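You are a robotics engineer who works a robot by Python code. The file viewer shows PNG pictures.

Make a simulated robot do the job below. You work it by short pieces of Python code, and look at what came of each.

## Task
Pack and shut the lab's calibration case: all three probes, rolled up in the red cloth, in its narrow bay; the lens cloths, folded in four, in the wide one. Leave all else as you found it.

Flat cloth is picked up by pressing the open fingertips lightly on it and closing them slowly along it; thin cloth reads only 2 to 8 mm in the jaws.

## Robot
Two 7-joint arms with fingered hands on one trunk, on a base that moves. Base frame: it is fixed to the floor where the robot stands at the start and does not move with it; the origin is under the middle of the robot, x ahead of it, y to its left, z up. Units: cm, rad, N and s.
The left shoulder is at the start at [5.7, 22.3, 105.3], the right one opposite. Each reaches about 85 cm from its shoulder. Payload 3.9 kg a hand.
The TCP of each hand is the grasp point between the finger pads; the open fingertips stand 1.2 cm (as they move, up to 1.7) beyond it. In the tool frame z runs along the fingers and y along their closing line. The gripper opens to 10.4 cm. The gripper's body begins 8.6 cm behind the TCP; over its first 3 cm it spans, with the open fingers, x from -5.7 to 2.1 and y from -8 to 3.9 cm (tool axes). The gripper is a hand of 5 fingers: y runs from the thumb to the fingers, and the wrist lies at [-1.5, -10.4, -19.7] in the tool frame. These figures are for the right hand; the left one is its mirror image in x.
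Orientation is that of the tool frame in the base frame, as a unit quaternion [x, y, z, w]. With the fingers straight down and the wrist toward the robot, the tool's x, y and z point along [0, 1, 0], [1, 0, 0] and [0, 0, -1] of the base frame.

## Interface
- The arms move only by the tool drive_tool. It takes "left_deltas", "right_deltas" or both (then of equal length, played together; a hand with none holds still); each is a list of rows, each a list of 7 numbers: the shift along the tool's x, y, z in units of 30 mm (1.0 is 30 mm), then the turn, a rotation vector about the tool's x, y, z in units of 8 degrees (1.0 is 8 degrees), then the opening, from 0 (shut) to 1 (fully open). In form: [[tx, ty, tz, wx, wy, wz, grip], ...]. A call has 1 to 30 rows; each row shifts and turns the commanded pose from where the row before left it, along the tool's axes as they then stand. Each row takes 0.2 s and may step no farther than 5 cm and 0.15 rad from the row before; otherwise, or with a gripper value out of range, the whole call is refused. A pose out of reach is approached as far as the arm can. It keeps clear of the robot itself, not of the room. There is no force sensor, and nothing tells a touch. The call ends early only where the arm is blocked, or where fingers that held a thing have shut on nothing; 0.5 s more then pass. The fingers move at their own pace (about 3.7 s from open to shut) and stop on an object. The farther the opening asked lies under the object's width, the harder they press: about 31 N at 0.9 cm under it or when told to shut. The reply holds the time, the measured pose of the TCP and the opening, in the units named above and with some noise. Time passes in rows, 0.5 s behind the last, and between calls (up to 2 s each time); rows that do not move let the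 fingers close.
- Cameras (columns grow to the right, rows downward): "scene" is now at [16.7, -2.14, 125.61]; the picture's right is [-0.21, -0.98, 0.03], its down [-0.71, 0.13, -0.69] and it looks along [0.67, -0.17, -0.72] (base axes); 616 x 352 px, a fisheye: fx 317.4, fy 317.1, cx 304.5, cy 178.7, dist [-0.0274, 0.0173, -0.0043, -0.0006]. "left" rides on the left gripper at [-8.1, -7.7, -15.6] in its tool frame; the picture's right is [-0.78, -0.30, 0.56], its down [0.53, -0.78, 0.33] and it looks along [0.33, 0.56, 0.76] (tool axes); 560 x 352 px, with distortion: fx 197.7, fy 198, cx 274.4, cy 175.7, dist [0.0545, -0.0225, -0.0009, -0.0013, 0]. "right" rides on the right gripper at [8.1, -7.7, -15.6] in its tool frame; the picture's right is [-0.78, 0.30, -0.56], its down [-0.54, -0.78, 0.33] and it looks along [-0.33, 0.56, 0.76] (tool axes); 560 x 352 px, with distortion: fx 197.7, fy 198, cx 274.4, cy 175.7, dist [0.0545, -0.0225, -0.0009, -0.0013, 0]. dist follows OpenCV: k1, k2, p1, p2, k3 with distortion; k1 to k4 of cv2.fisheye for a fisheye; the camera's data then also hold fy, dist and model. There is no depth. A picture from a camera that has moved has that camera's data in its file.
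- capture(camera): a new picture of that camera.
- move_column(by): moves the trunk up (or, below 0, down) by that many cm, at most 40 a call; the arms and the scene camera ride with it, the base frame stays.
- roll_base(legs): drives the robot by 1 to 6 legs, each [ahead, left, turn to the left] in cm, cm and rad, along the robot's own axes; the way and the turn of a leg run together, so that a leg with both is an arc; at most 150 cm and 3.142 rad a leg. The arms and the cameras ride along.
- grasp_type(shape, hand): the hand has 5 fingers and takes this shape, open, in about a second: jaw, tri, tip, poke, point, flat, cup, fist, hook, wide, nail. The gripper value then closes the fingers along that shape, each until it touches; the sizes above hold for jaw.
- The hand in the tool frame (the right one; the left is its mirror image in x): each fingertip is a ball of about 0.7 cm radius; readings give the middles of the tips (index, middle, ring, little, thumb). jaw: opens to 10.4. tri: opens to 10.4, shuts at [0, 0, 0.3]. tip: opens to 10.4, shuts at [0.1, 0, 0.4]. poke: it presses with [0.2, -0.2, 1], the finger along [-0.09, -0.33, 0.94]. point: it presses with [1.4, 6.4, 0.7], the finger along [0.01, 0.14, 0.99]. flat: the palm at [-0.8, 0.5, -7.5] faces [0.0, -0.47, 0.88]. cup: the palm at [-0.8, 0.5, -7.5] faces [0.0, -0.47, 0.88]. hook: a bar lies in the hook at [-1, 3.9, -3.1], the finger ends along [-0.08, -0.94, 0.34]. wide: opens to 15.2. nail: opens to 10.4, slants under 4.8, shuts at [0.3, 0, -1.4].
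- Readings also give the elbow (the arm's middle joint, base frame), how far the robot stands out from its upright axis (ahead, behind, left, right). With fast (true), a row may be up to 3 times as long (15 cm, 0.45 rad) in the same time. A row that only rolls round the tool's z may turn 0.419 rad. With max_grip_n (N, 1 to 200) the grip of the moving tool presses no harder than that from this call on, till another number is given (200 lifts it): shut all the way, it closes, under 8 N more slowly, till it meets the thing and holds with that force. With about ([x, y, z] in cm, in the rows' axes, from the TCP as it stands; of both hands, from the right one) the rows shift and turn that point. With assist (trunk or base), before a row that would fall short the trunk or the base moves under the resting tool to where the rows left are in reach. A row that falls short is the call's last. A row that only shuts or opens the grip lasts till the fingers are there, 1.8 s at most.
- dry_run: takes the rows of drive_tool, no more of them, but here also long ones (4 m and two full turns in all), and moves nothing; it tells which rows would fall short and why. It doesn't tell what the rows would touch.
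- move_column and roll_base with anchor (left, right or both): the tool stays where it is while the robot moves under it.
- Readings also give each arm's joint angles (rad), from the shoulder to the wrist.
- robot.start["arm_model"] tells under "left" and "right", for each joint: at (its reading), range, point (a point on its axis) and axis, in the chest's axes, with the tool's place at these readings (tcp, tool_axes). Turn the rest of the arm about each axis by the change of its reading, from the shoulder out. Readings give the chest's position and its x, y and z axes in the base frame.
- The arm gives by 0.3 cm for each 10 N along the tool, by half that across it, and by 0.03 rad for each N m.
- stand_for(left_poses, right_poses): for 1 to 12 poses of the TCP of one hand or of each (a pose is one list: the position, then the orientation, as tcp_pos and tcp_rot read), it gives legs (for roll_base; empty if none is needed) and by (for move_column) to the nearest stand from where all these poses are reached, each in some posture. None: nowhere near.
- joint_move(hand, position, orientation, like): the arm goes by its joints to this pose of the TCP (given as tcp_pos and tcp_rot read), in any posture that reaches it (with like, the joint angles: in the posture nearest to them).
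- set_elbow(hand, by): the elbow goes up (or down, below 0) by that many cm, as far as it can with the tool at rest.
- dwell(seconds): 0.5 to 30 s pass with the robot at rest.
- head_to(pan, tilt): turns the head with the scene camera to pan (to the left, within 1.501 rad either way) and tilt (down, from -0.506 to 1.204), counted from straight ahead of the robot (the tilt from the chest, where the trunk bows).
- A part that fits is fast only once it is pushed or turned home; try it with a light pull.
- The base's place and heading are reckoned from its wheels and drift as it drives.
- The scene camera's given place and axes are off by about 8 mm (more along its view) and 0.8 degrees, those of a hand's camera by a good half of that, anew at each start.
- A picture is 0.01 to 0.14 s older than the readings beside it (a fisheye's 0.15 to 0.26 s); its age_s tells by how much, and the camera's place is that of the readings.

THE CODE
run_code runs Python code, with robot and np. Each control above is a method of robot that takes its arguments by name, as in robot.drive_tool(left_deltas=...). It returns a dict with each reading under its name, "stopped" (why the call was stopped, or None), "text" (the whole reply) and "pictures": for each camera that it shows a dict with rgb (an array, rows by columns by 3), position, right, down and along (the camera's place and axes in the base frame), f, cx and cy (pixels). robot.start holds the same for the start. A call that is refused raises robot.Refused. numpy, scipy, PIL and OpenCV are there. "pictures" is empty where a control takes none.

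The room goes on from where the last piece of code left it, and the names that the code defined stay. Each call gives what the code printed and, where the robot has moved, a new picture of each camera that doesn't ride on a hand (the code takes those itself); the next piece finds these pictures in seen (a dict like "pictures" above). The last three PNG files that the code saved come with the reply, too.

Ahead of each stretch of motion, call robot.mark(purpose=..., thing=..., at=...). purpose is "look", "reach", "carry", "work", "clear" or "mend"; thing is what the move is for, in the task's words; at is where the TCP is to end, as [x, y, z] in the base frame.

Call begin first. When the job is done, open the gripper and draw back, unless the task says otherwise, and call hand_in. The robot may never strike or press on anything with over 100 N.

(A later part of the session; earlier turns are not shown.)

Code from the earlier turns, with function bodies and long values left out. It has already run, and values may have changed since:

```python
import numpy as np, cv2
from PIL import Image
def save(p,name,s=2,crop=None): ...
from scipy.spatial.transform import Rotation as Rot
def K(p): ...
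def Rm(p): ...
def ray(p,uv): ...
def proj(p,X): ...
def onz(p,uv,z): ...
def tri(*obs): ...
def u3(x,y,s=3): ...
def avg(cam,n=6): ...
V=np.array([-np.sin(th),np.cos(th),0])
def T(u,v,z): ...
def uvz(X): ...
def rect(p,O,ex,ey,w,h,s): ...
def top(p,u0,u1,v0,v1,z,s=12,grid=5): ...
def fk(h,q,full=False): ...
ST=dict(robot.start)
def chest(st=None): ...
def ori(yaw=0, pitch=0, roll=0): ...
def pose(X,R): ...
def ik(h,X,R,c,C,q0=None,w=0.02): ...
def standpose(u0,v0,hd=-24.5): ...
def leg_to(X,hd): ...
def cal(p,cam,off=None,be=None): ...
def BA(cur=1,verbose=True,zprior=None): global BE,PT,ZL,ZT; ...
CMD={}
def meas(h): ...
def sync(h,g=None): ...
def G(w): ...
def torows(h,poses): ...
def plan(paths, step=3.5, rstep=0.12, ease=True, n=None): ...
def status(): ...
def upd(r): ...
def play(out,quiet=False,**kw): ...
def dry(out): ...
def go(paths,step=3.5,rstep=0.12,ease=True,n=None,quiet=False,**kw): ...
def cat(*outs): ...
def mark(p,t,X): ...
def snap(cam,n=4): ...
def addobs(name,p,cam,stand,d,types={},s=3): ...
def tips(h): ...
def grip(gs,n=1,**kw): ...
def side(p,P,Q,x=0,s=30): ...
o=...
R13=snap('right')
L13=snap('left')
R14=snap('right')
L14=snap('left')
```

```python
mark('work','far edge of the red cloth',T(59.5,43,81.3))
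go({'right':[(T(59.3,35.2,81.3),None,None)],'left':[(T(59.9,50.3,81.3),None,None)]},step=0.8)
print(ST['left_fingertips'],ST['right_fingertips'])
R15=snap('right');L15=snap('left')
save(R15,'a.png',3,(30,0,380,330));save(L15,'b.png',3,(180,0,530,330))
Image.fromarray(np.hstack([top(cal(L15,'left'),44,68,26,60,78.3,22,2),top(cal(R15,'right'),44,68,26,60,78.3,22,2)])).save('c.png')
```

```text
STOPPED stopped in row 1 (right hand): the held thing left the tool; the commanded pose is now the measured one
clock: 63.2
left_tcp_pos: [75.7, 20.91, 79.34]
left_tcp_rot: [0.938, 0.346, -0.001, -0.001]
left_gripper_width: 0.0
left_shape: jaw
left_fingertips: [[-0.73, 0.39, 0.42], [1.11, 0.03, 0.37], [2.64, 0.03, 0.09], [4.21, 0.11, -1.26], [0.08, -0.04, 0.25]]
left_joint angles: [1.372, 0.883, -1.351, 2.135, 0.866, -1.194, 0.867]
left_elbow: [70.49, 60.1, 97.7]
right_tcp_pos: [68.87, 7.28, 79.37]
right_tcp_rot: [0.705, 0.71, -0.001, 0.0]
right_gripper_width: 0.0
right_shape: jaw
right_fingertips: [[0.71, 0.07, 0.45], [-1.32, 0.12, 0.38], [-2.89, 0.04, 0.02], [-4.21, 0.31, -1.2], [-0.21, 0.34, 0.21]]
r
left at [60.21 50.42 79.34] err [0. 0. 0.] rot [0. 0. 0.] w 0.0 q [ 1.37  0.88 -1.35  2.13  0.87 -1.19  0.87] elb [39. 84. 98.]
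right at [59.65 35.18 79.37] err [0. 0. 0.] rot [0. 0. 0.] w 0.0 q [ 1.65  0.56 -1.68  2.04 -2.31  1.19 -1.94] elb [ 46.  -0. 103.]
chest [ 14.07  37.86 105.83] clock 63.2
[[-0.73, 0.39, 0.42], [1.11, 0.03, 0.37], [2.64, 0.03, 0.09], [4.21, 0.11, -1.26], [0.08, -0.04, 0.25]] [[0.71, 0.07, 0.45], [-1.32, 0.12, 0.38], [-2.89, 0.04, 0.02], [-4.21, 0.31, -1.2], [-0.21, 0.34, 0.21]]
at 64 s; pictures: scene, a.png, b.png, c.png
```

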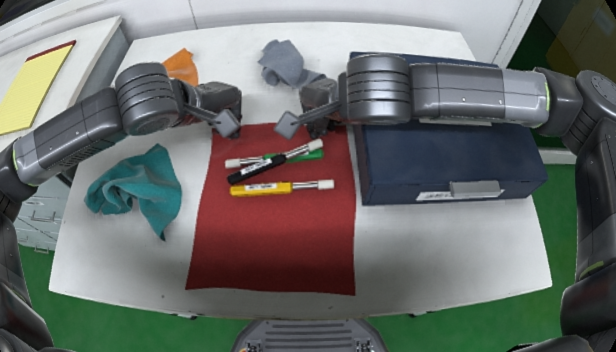

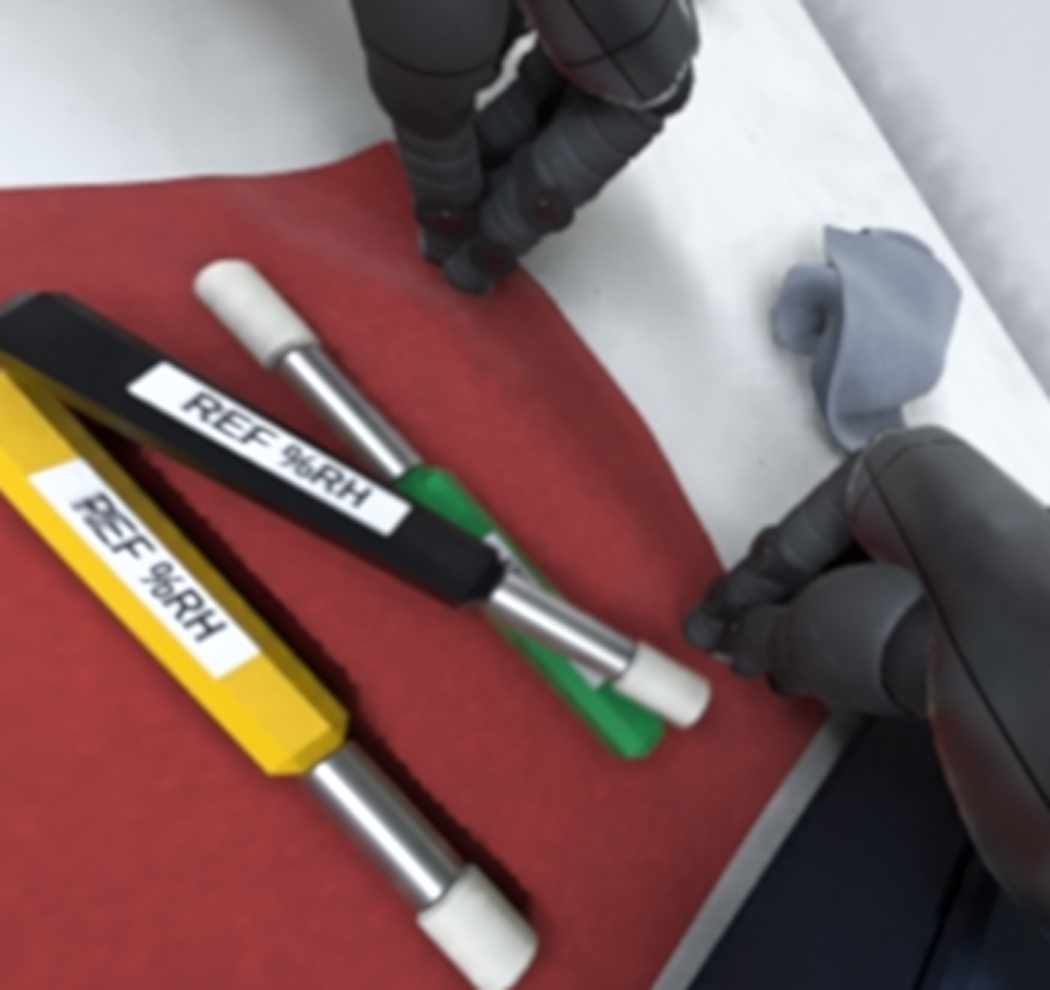

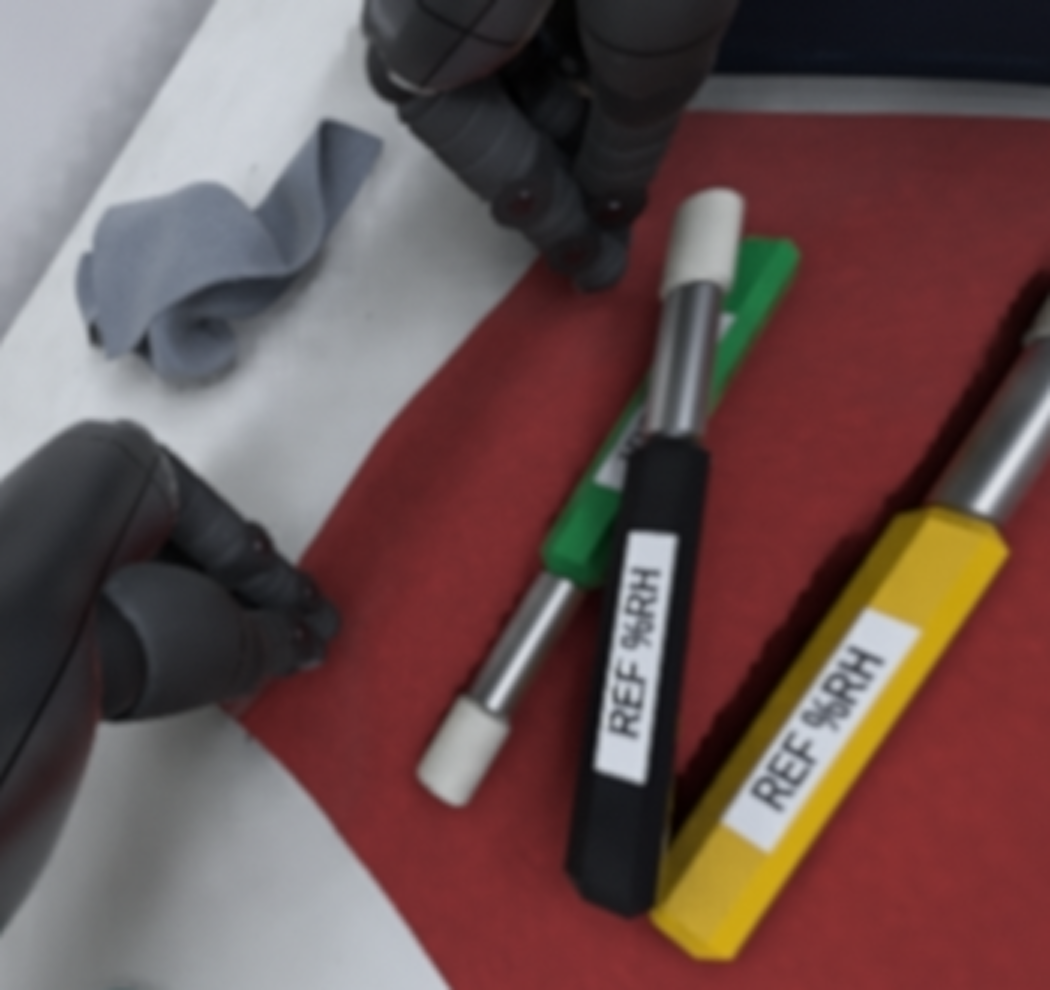

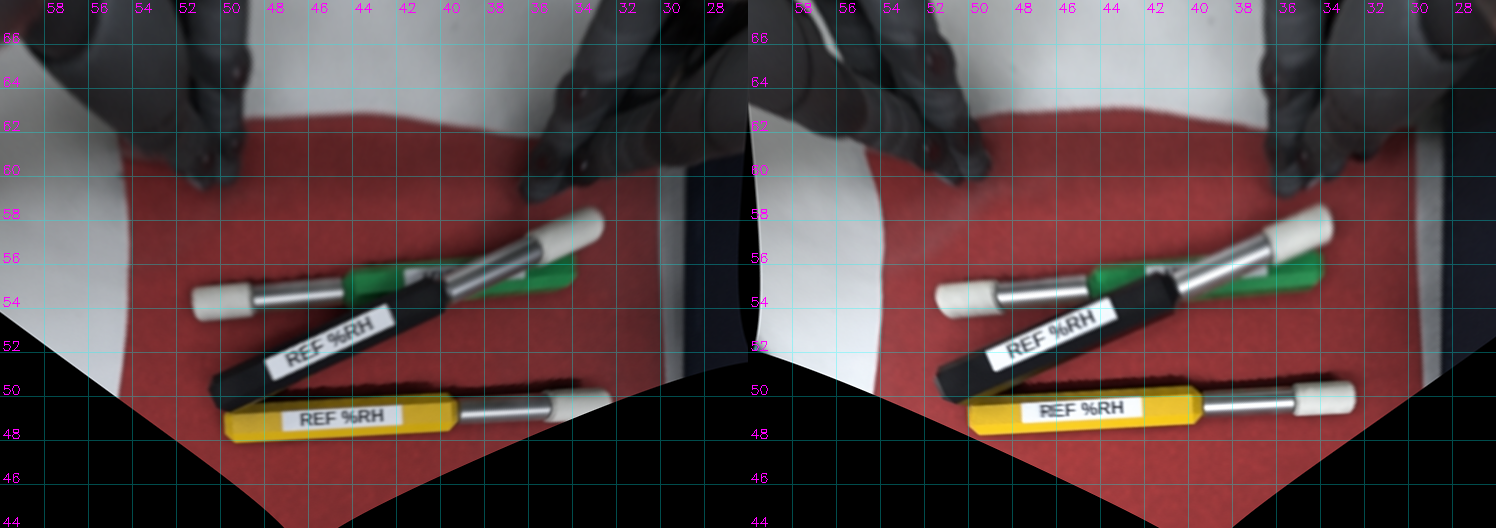

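```python
mark('mend','probes, pushed together on the red cloth',T(52.6,42,79.7))
o=plan({'right':[(T(59.3,35.6,79.75),ori(28),None),(T(57,36,79.7),ori(28),None),(T(52.7,36,79.7),ori(28),None)],
        'left':[(T(59.3,49.2,79.75),ori(-28),None),(T(57,48.8,79.7),ori(-28),None),(T(52.7,48.8,79.7),ori(-28),None)]},step=0.8)
d=dry(o)
if 'every row' in d['text']:
    play(o)
    R16=snap('right');L16=snap('left')
    save(R16,'a.png',2)
    Image.fromarray(np.hstack([top(cal(L16,'left'),38,66,26,60,79,22,2),top(cal(R16,'right'),38,66,26,60,79,22,2)])).save('c.png')
```

```text
DRY 13 every row is in reach
left fingertips at the last pose, as now bent (base frame): [[67.8, 21.8, 79.3], [69.0, 23.2, 79.3], [70.3, 24.2, 79.6], [71.5, 25.0, 81.0], [68.2, 22.6, 79.4]]
right fingertips at the last pose, as now bent (base frame): [[63.1, 11.7, 79.3], [63.2, 9.8, 79.3], [63.2, 8.2, 79.7], [63.4, 6.8, 80.9], [63.0, 10.8, 79.5]]
left at [52.62 48.8  79.74] err [-0.08 -0.    0.04] rot [-0.1  0.2  0.2] w 0.0 q [ 1.32  0.91 -1.35  2.38  0.79 -1.31  1.  ] elb [38. 85. 97.]
right at [52.6 36.  79.7] err [-0.1  0.   0. ] rot [-0.2  0.1 -0.3] w 0.0 q [ 1.64  0.55 -1.69  2.26 -2.37  1.31 -1.8 ] elb [ 46.  -0. 102.]
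chest [ 14.01  37.86 105.84] clock 67.0
at 67 s; pictures: scene, a.png, c.png
```

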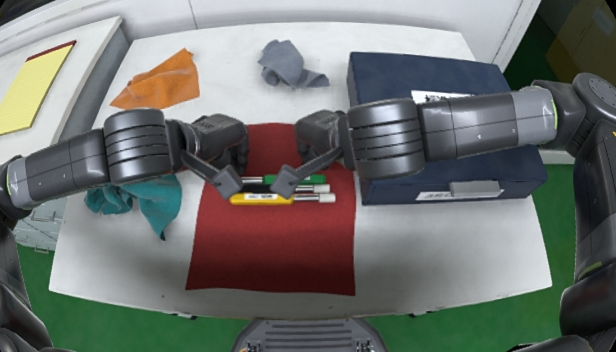

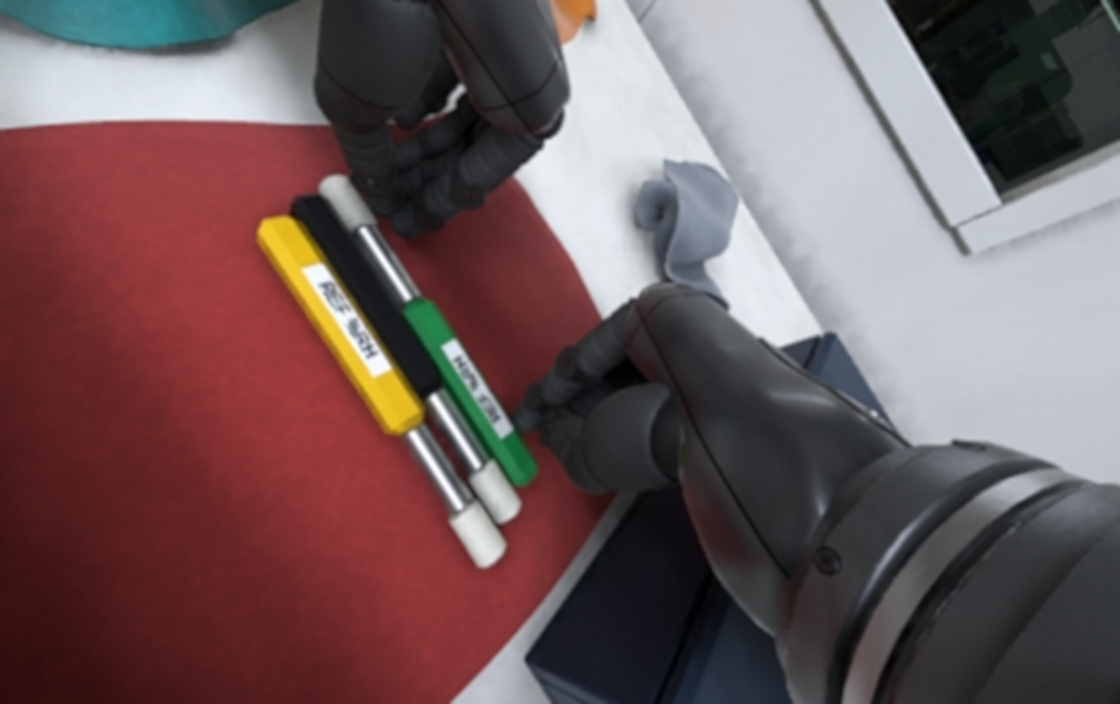

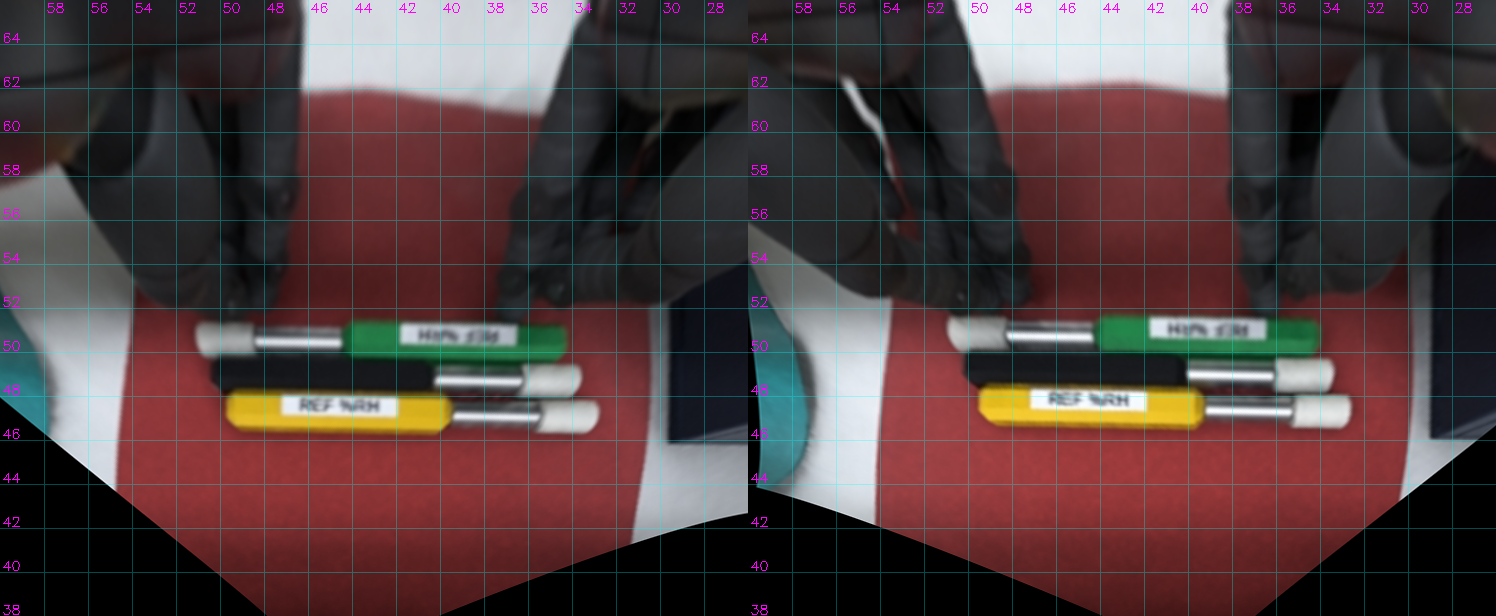

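```python
mark('reach','far edge of the red cloth',T(58.3,43,78.85))
YR,YL=ori(22,0.7),ori(-22,0.7)
go({'right':[(T(54.5,35.7,80.2),ori(26),G(1.2)),(T(58.0,35.5,80.1),YR,G(5.2)),(T(58.0,35.5,78.85),None,None)],
    'left':[(T(54.7,49.3,80.2),ori(-26),G(1.2)),(T(58.6,50.0,80.1),YL,G(5.2)),(T(58.6,50.0,78.85),None,None)]},step=0.55,ease=False)
print(uvz(tips('left')),uvz(tips('right')))
def closeto(ws,k=-1.0,rate=0.3,**kw):
    # close to widths; k=-1 keeps thumb still, +1 keeps fingers still, 0 keeps TCP
    P={};n=1
    for h,w in ws.items():
        p,R,g=CMD[h]; d=(g*10.4-w)/2; y=R[:,1].copy(); y[2]=0; kk=k[h] if isinstance(k,dict) else k
        P[h]=[(p+y*d*kk,None,G(w))]; n=max(n,int(np.ceil(abs(2*d)/rate)))
    return go(P,n=n,ease=False,**kw)
mark('work','far edge of the red cloth',T(55.8,43,78.85))
closeto({'left':2.2,'right':2.2},max_grip_n=15)
print(ST['left_fingertips'],ST['right_fingertips'])
def both(s=3):
    global Rp,Lp
    Rp=snap('right');Lp=snap('left'); save(Rp,'a.png',s,(0,0,420,352));save(Lp,'b.png',s,(140,0,560,352))
both()
```

```text
left at [58.55 49.98 79.21] err [-0.05 -0.02  0.36] rot [-0.1  0.2 -0.2] w 5.15 q [ 1.35  0.88 -1.35  2.2   0.79 -1.25  0.97] elb [39. 84. 97.]
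right at [57.93 35.53 79.24] err [-0.07  0.03  0.39] rot [-0.1 -0.2  0.2] w 5.11 q [ 1.63  0.54 -1.67  2.1  -2.37  1.26 -1.83] elb [ 46.   0. 102.]
chest [ 13.9   37.84 105.79] clock 70.3
[[61.42 48.19 78.76]
 [61.99 49.73 78.87]
 [62.72 51.2  79.29]
 [63.4  52.62 80.46]
 [55.44 51.35 78.91]] [[60.78 37.31 78.9 ]
 [61.41 35.76 78.88]
 [62.02 34.22 79.31]
 [62.79 32.91 80.48]
 [54.85 34.09 78.93]]
left at [57.19 50.48 79.07] err [-0.02 -0.08  0.22] rot [-0.2 -0.  -0.3] w 1.76 q [ 1.33  0.92 -1.35  2.26  0.78 -1.25  0.99] elb [38. 85. 97.]
right at [56.55 35.05 79.06] err [-0.06  0.11  0.21] rot [ 0.1 -0.5  0.2] w 1.78 q [ 1.62  0.56 -1.68  2.16 -2.4   1.28 -1.8 ] elb [ 46.  -1. 102.]
chest [ 13.99  37.87 105.77] clock 72.8
[[-0.69, 1.19, 0.27], [1.1, 1.46, 0.23], [2.71, 1.43, 0.1], [4.31, 1.48, -1.22], [-0.07, -0.29, -0.08]] [[0.6, 1.12, 0.16], [-1.13, 1.64, 0.19], [-2.82, 1.32, -0.04], [-4.28, 1.54, -1.16], [0.11, -0.52, -0.02]]
at 73 s; pictures: scene, a.png, b.png
```

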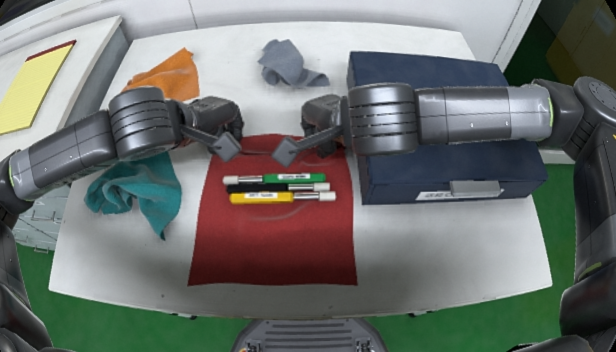

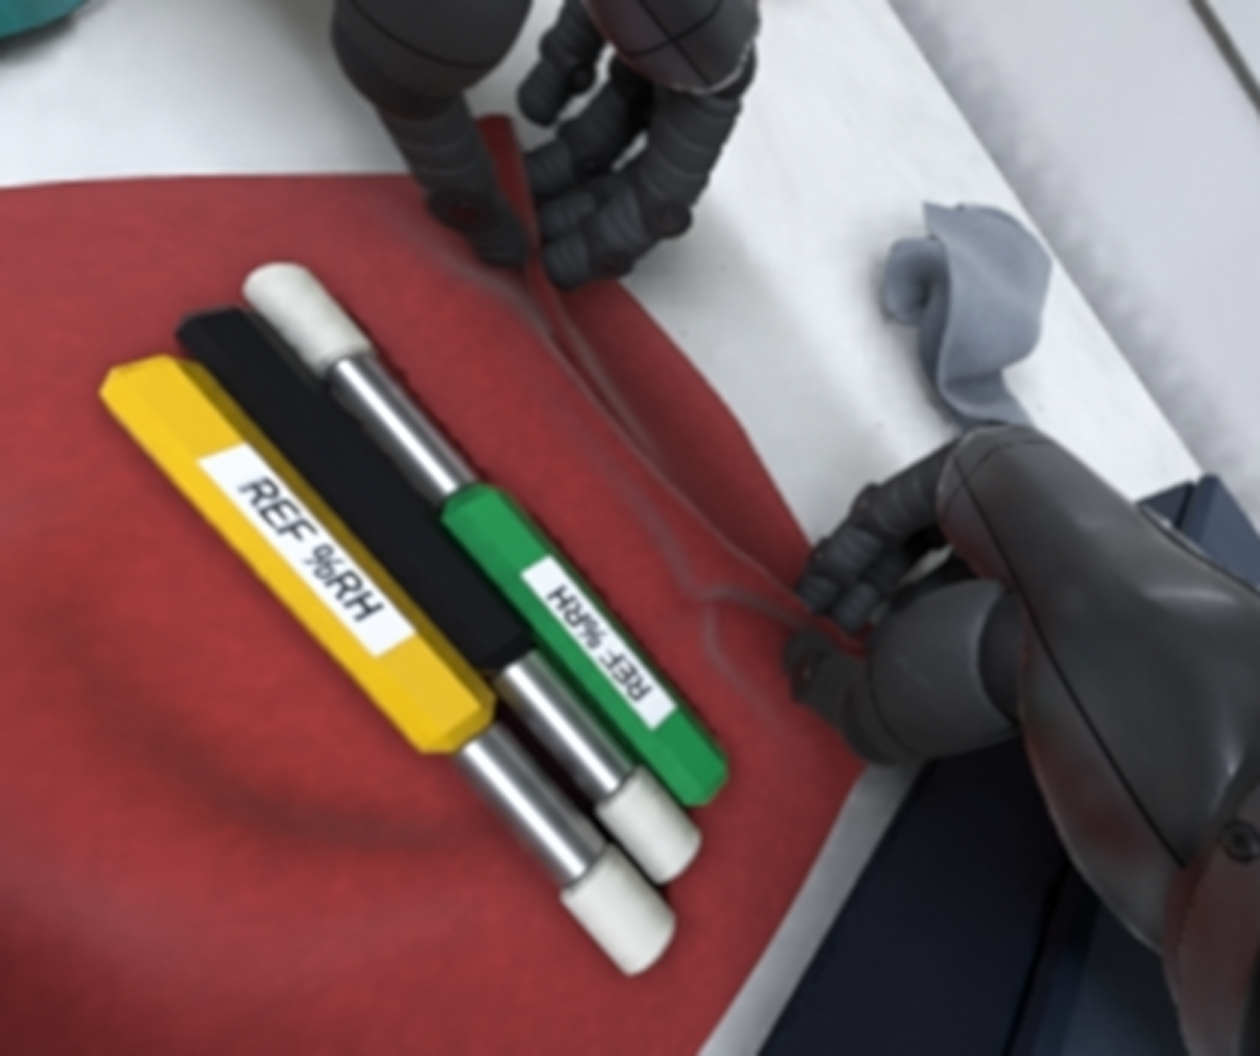

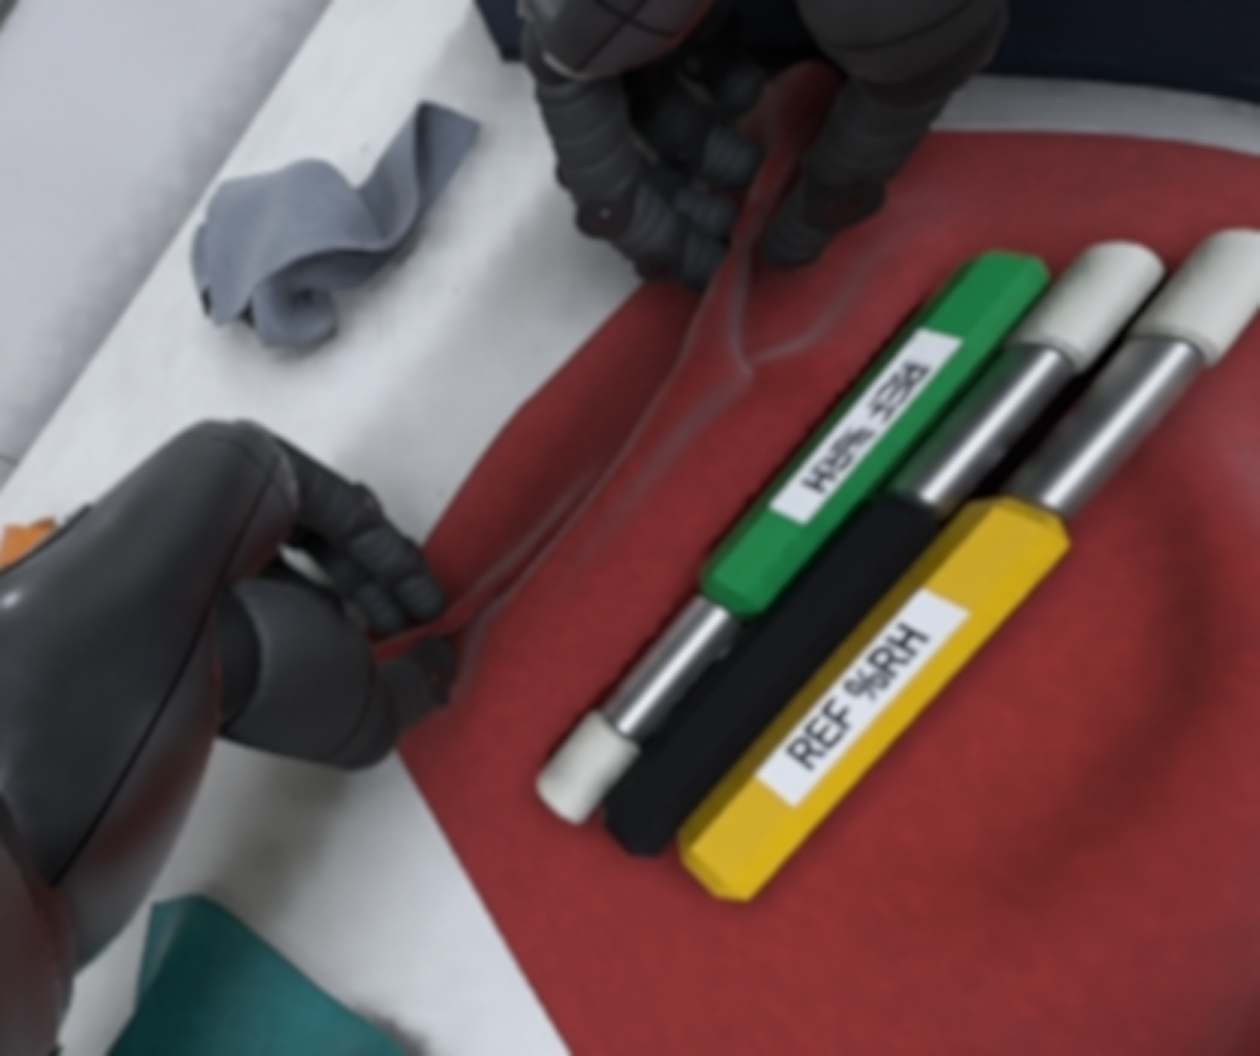

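```python
closeto({'left':0,'right':0},k=0,rate=0.45,max_grip_n=15)
print(ST['left_fingertips'],ST['right_fingertips'])
def rel(du=0,dv=0,dz=0,h=None): return CMD[h][0]+T(du,dv,dz)
go({h:[(rel(-0.7,0,2.2,h),None,None)] for h in('left','right')},step=0.7)
print(ST['left_fingertips'],ST['right_fingertips'])
both()
```

```text
left at [57.16 50.53 79.07] err [-0.04 -0.04  0.22] rot [-0.1  0.1 -0.3] w 1.01 q [ 1.33  0.92 -1.35  2.25  0.78 -1.25  0.99] elb [38. 85. 97.]
right at [56.57 35.02 79.17] err [-0.04  0.08  0.32] rot [ 0.1 -0.5  0.2] w 0.59 q [ 1.62  0.56 -1.68  2.16 -2.4   1.28 -1.8 ] elb [ 46.  -1. 102.]
chest [ 13.94  37.86 105.77] clock 75.4
[[-0.7, 1.02, 0.35], [1.12, 0.91, 0.23], [2.76, 0.77, 0.03], [4.21, 0.98, -1.18], [-0.08, -0.38, 0.03]] [[0.63, 0.93, 0.33], [-1.21, 0.96, 0.14], [-2.8, 0.67, -0.07], [-4.2, 0.81, -1.2], [0.21, -0.29, 0.06]]
left at [56.5  50.54 81.08] err [-0.01 -0.02  0.03] rot [-0.1  0.2 -0.2] w 0.75 q [ 1.36  0.92 -1.32  2.29  0.83 -1.3   1.  ] elb [38. 85. 98.]
right at [55.86 34.93 81.07] err [-0.05 -0.01  0.02] rot [ 0.  -0.2  0.1] w 0.51 q [ 1.66  0.57 -1.65  2.2  -2.34  1.32 -1.8 ] elb [ 46.  -1. 103.]
chest [ 14.06  37.86 105.76] clock 76.8
[[-0.7, 1.02, 0.35], [1.09, 0.81, 0.17], [2.7, 0.66, 0.04], [4.2, 0.87, -1.12], [-0.12, -0.16, -0.07]] [[0.63, 0.98, 0.36], [-1.13, 0.85, 0.2], [-2.8, 0.67, -0.07], [-4.27, 0.77, -1.16], [0.01, -0.28, 0.14]]
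at 77 s; pictures: scene, a.png, b.png
```

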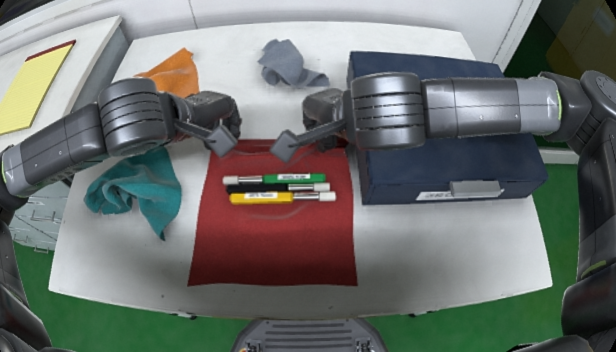

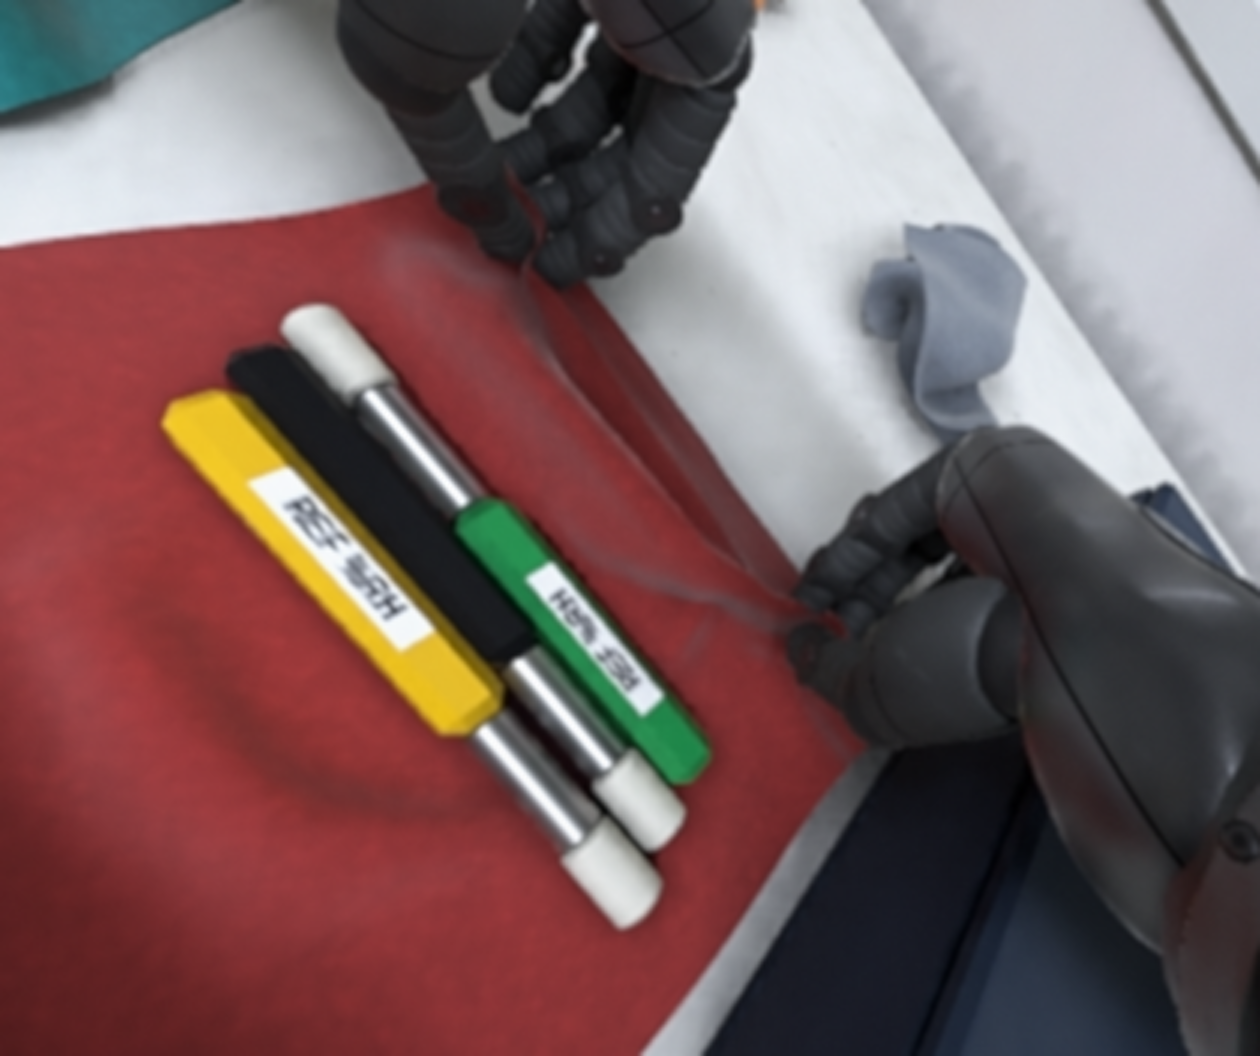

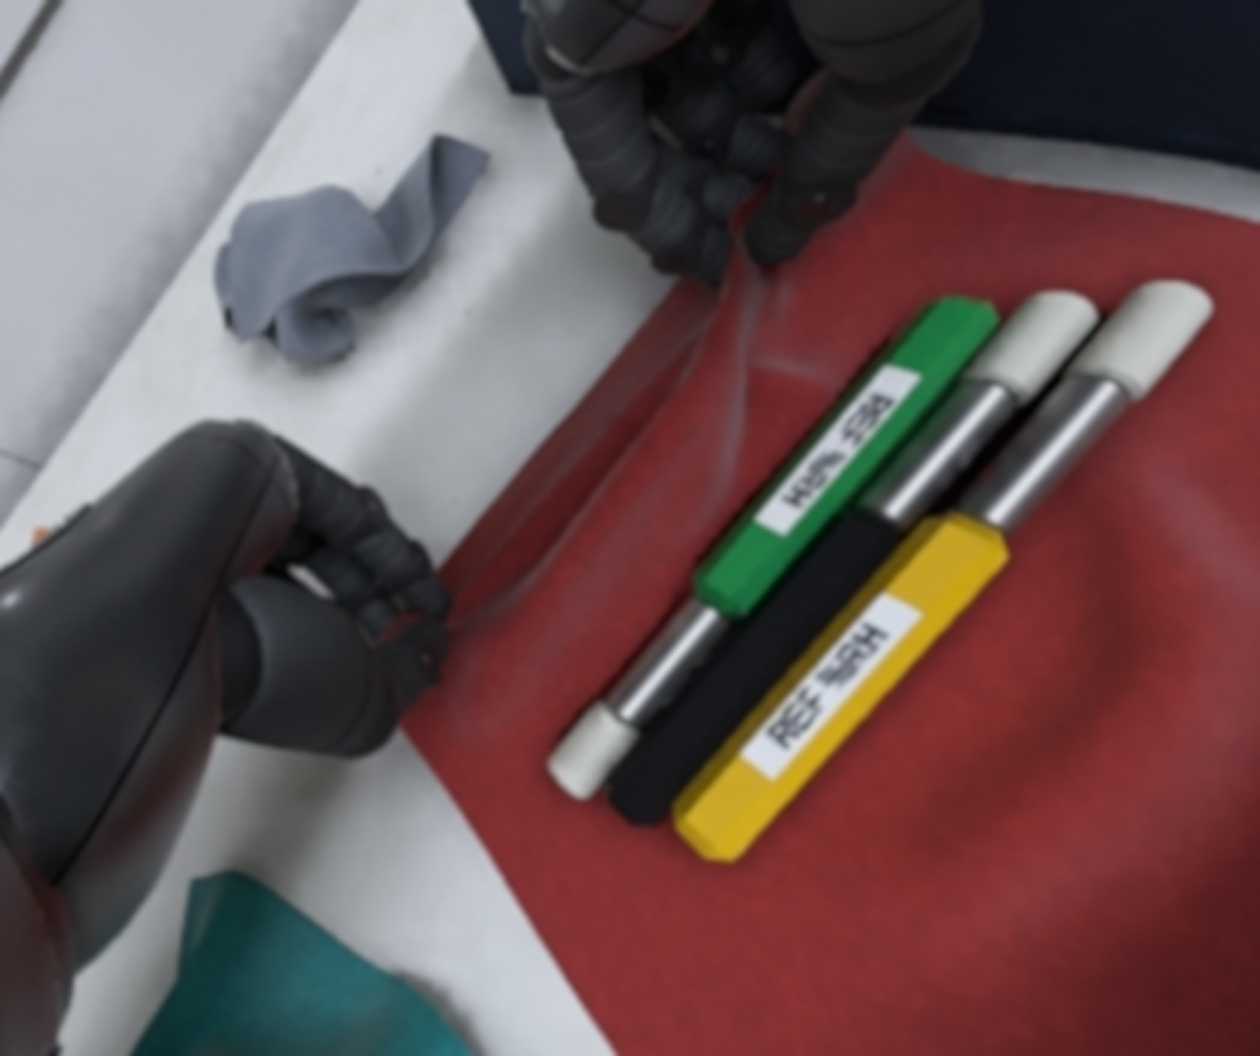

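```python
def two(pts,vl=50.3,vr=35.0,Ql=None,Qr=None,du=0.5):
    return {'left':[(T(u+du,vl,z),Ql,None) for u,z in pts],'right':[(T(u,vr,z),Qr,None) for u,z in pts]}
o=plan(two([(53.8,83),(51.5,83.5),(49.2,82.9),(47.6,82.0)],du=0.4),step=0.9); d=dry(o)
if 'every row' in d['text']:
    mark('work','far edge of the red cloth over the probes',T(47.8,42.6,82))
    play(o); both()
```

```text
DRY 13 left hand would fall short: row 10, 11, 12, 13 (row 10: joint 4 at its end (1 is at the shoulder); short by 0.9 cm and 0.0 rad; the last pose is in reach with the trunk moved by 5.0 cm; with assist the robot looks for a place from which the rows are in reach)
left fingertips at the last pose, as now bent (base frame): [[64.7, 24.6, 81.7], [65.8, 26.0, 81.8], [66.9, 27.2, 81.9], [68.1, 28.1, 83.2], [64.3, 25.9, 82.0]]
right fingertips at the last pose, as now bent (base frame): [[58.8, 12.7, 81.6], [58.5, 11.0, 81.8], [58.2, 9.3, 82.0], [58.3, 7.8, 83.2], [57.5, 12.2, 81.9]]
at 77 s; pictures: scene
```

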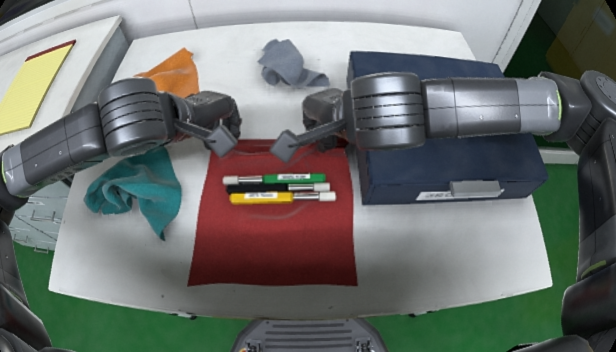

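```python
mark('work','far edge of the red cloth over the probes',T(47.8,42.6,82))
r=robot.roll_base(legs=[[-12,0,0]],anchor='both'); upd(r); print(r['stopped'],ST['robot x, y, heading']); status()
sync('left');sync('right')
S17=snap('scene'); both()
Image.fromarray(top(cal(S17,'scene'),26,80,20,70,78.3,18,2)).save('c.png')
```

```text
None [15.67, 34.59, -0.442]
left at [56.46 50.49 81.03] err [-0.05 -0.07 -0.02] rot [-0.1 -0.1 -0.3] w 0.59 q [ 1.42  0.76 -1.3   1.84  0.94 -1.16  0.73] elb [30. 81. 98.]
right at [55.8  34.83 81.03] err [-0.11 -0.11 -0.02] rot [-0.1 -0.2  0.1] w 0.51 q [ 1.67  0.5  -1.63  1.76 -2.2   1.1  -2.11] elb [ 35.   1. 103.]
chest [  2.03  37.98 105.84] clock 79.9
at 80 s; pictures: scene, a.png, b.png, c.png
```

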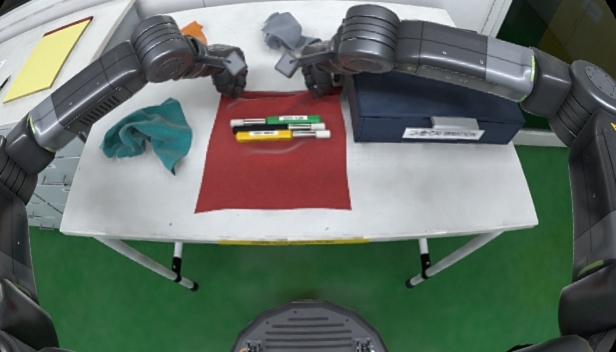

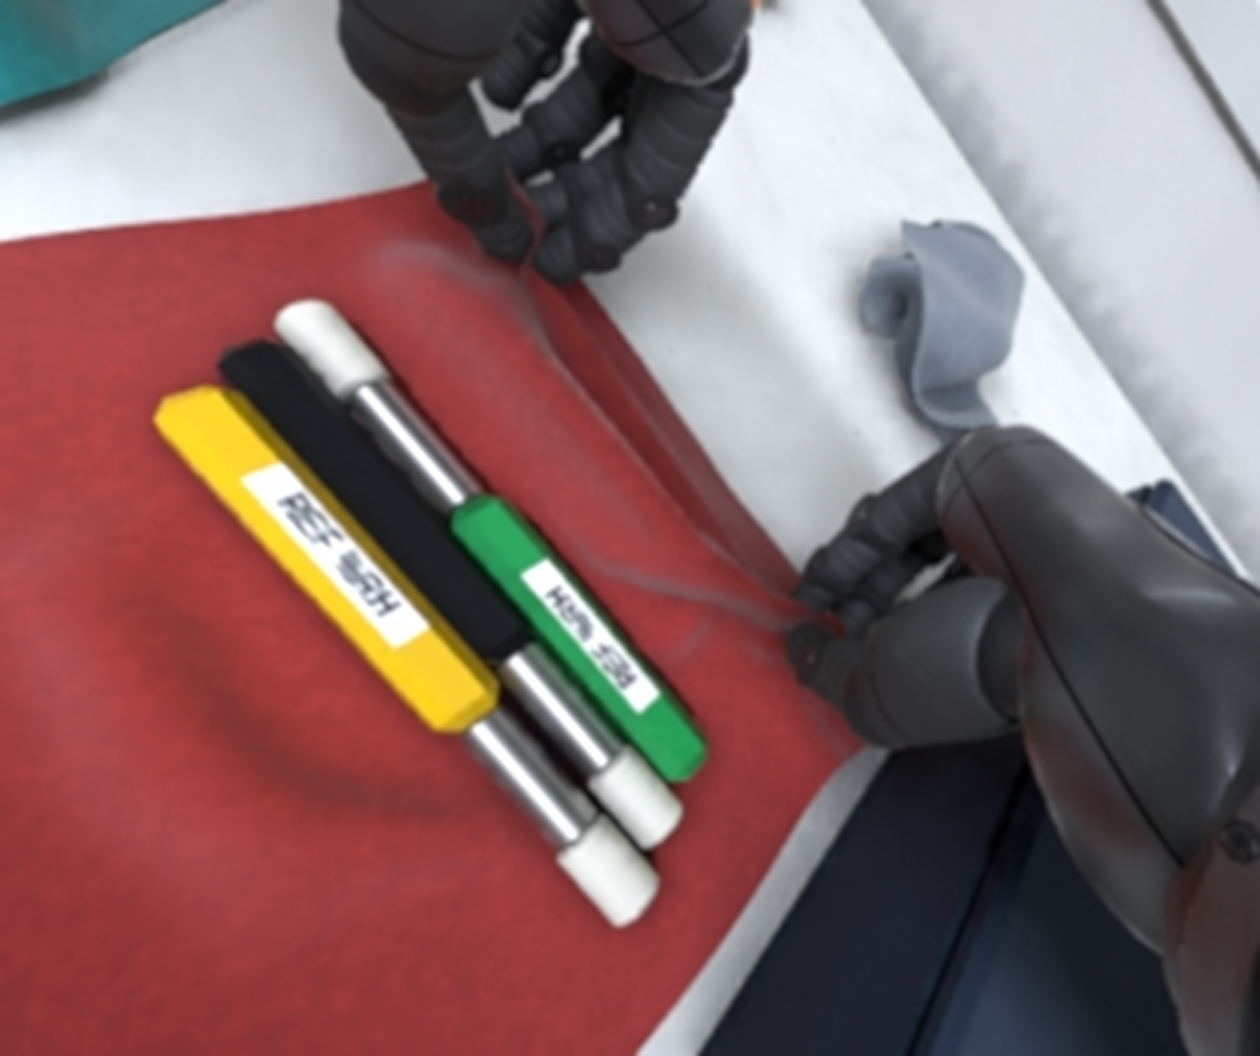

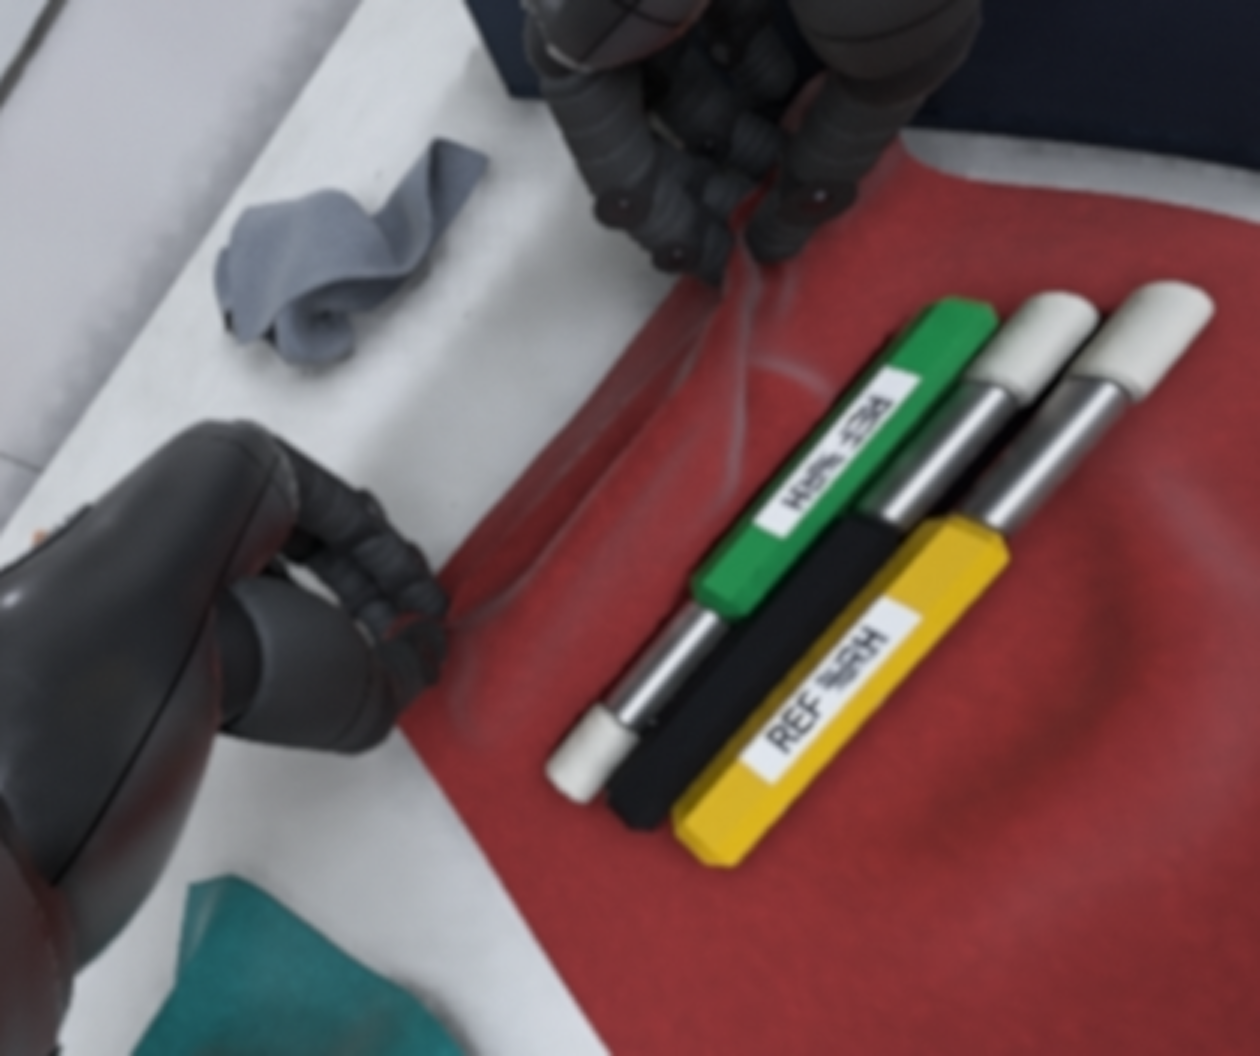

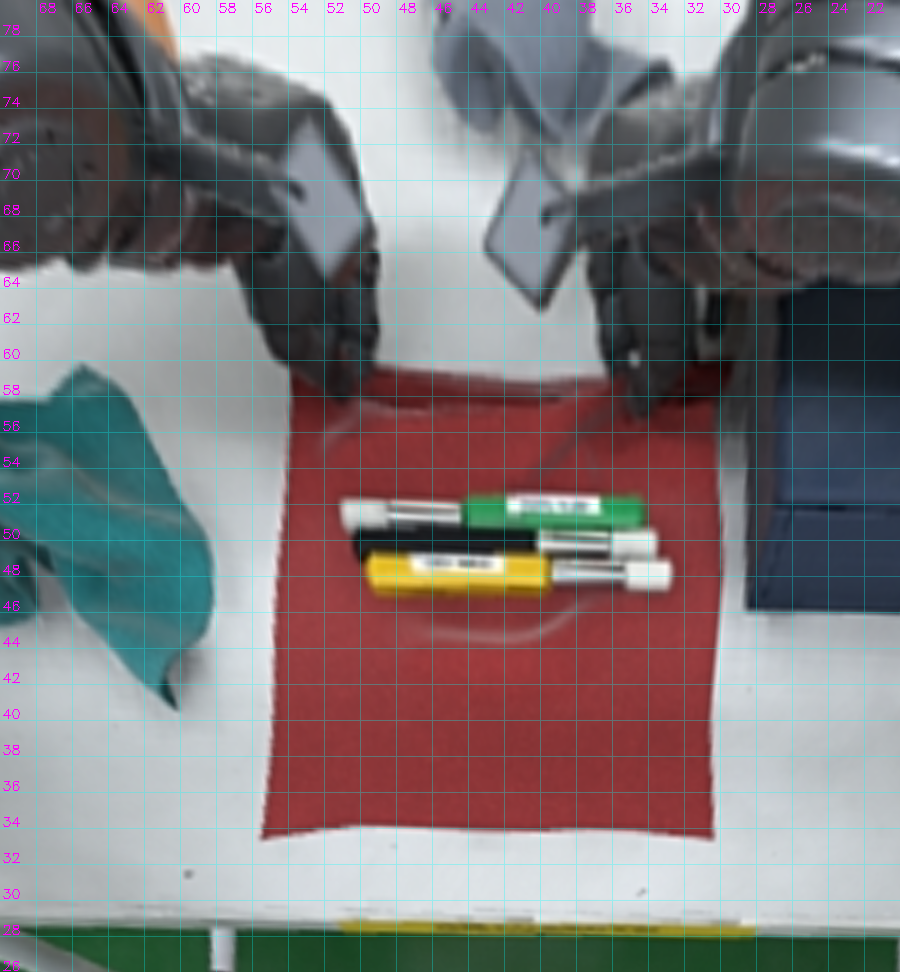

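```python
def oriv(yaw,rot):
    # hand at yaw, then turned about V by rot deg (rot>0: fingers tip away from the robot)
    return Rot.from_rotvec(-V*np.radians(rot)).as_matrix()@ori(yaw)
pts=[(53.8,82.9,3),(51.5,83.4,8),(49.2,82.8,13),(47.4,82.0,16)]
o=plan({'left':[(T(u+0.3,50.3,z),oriv(-22,a),None) for u,z,a in pts],'right':[(T(u,35,z),oriv(22,a),None) for u,z,a in pts]},step=0.9); d=dry(o)
if 'every row' in d['text']:
    play(o); both()
    S18=snap('scene');Image.fromarray(top(cal(S18,'scene'),26,70,20,66,79,20,2)).save('c.png')
```

```text
DRY 13 every row is in reach
left fingertips at the last pose, as now bent (base frame): [[64.5, 24.8, 81.9], [65.5, 26.2, 82.2], [66.5, 27.5, 82.4], [67.4, 28.6, 83.8], [64.1, 26.1, 82.0]]
right fingertips at the last pose, as now bent (base frame): [[58.7, 12.8, 81.8], [58.3, 11.1, 82.2], [58.0, 9.4, 82.5], [57.8, 8.1, 83.8], [57.3, 12.2, 81.9]]
left at [47.63 50.29 82.12] err [-0.07 -0.01  0.12] rot [-0.2  0.2  0.1] w 0.59 q [ 1.29  0.92 -1.34  2.33  0.47 -1.26  1.06] elb [26. 85. 97.]
right at [47.33 35.01 82.05] err [-0.07  0.01  0.05] rot [ 0.1  0.1 -0.1] w 0.49 q [ 1.62  0.56 -1.7   2.22 -2.68  1.36 -1.75] elb [ 34.  -1. 102.]
chest [  1.89  37.98 105.92] clock 82.7
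at 83 s; pictures: scene, a.png, b.png, c.png
```

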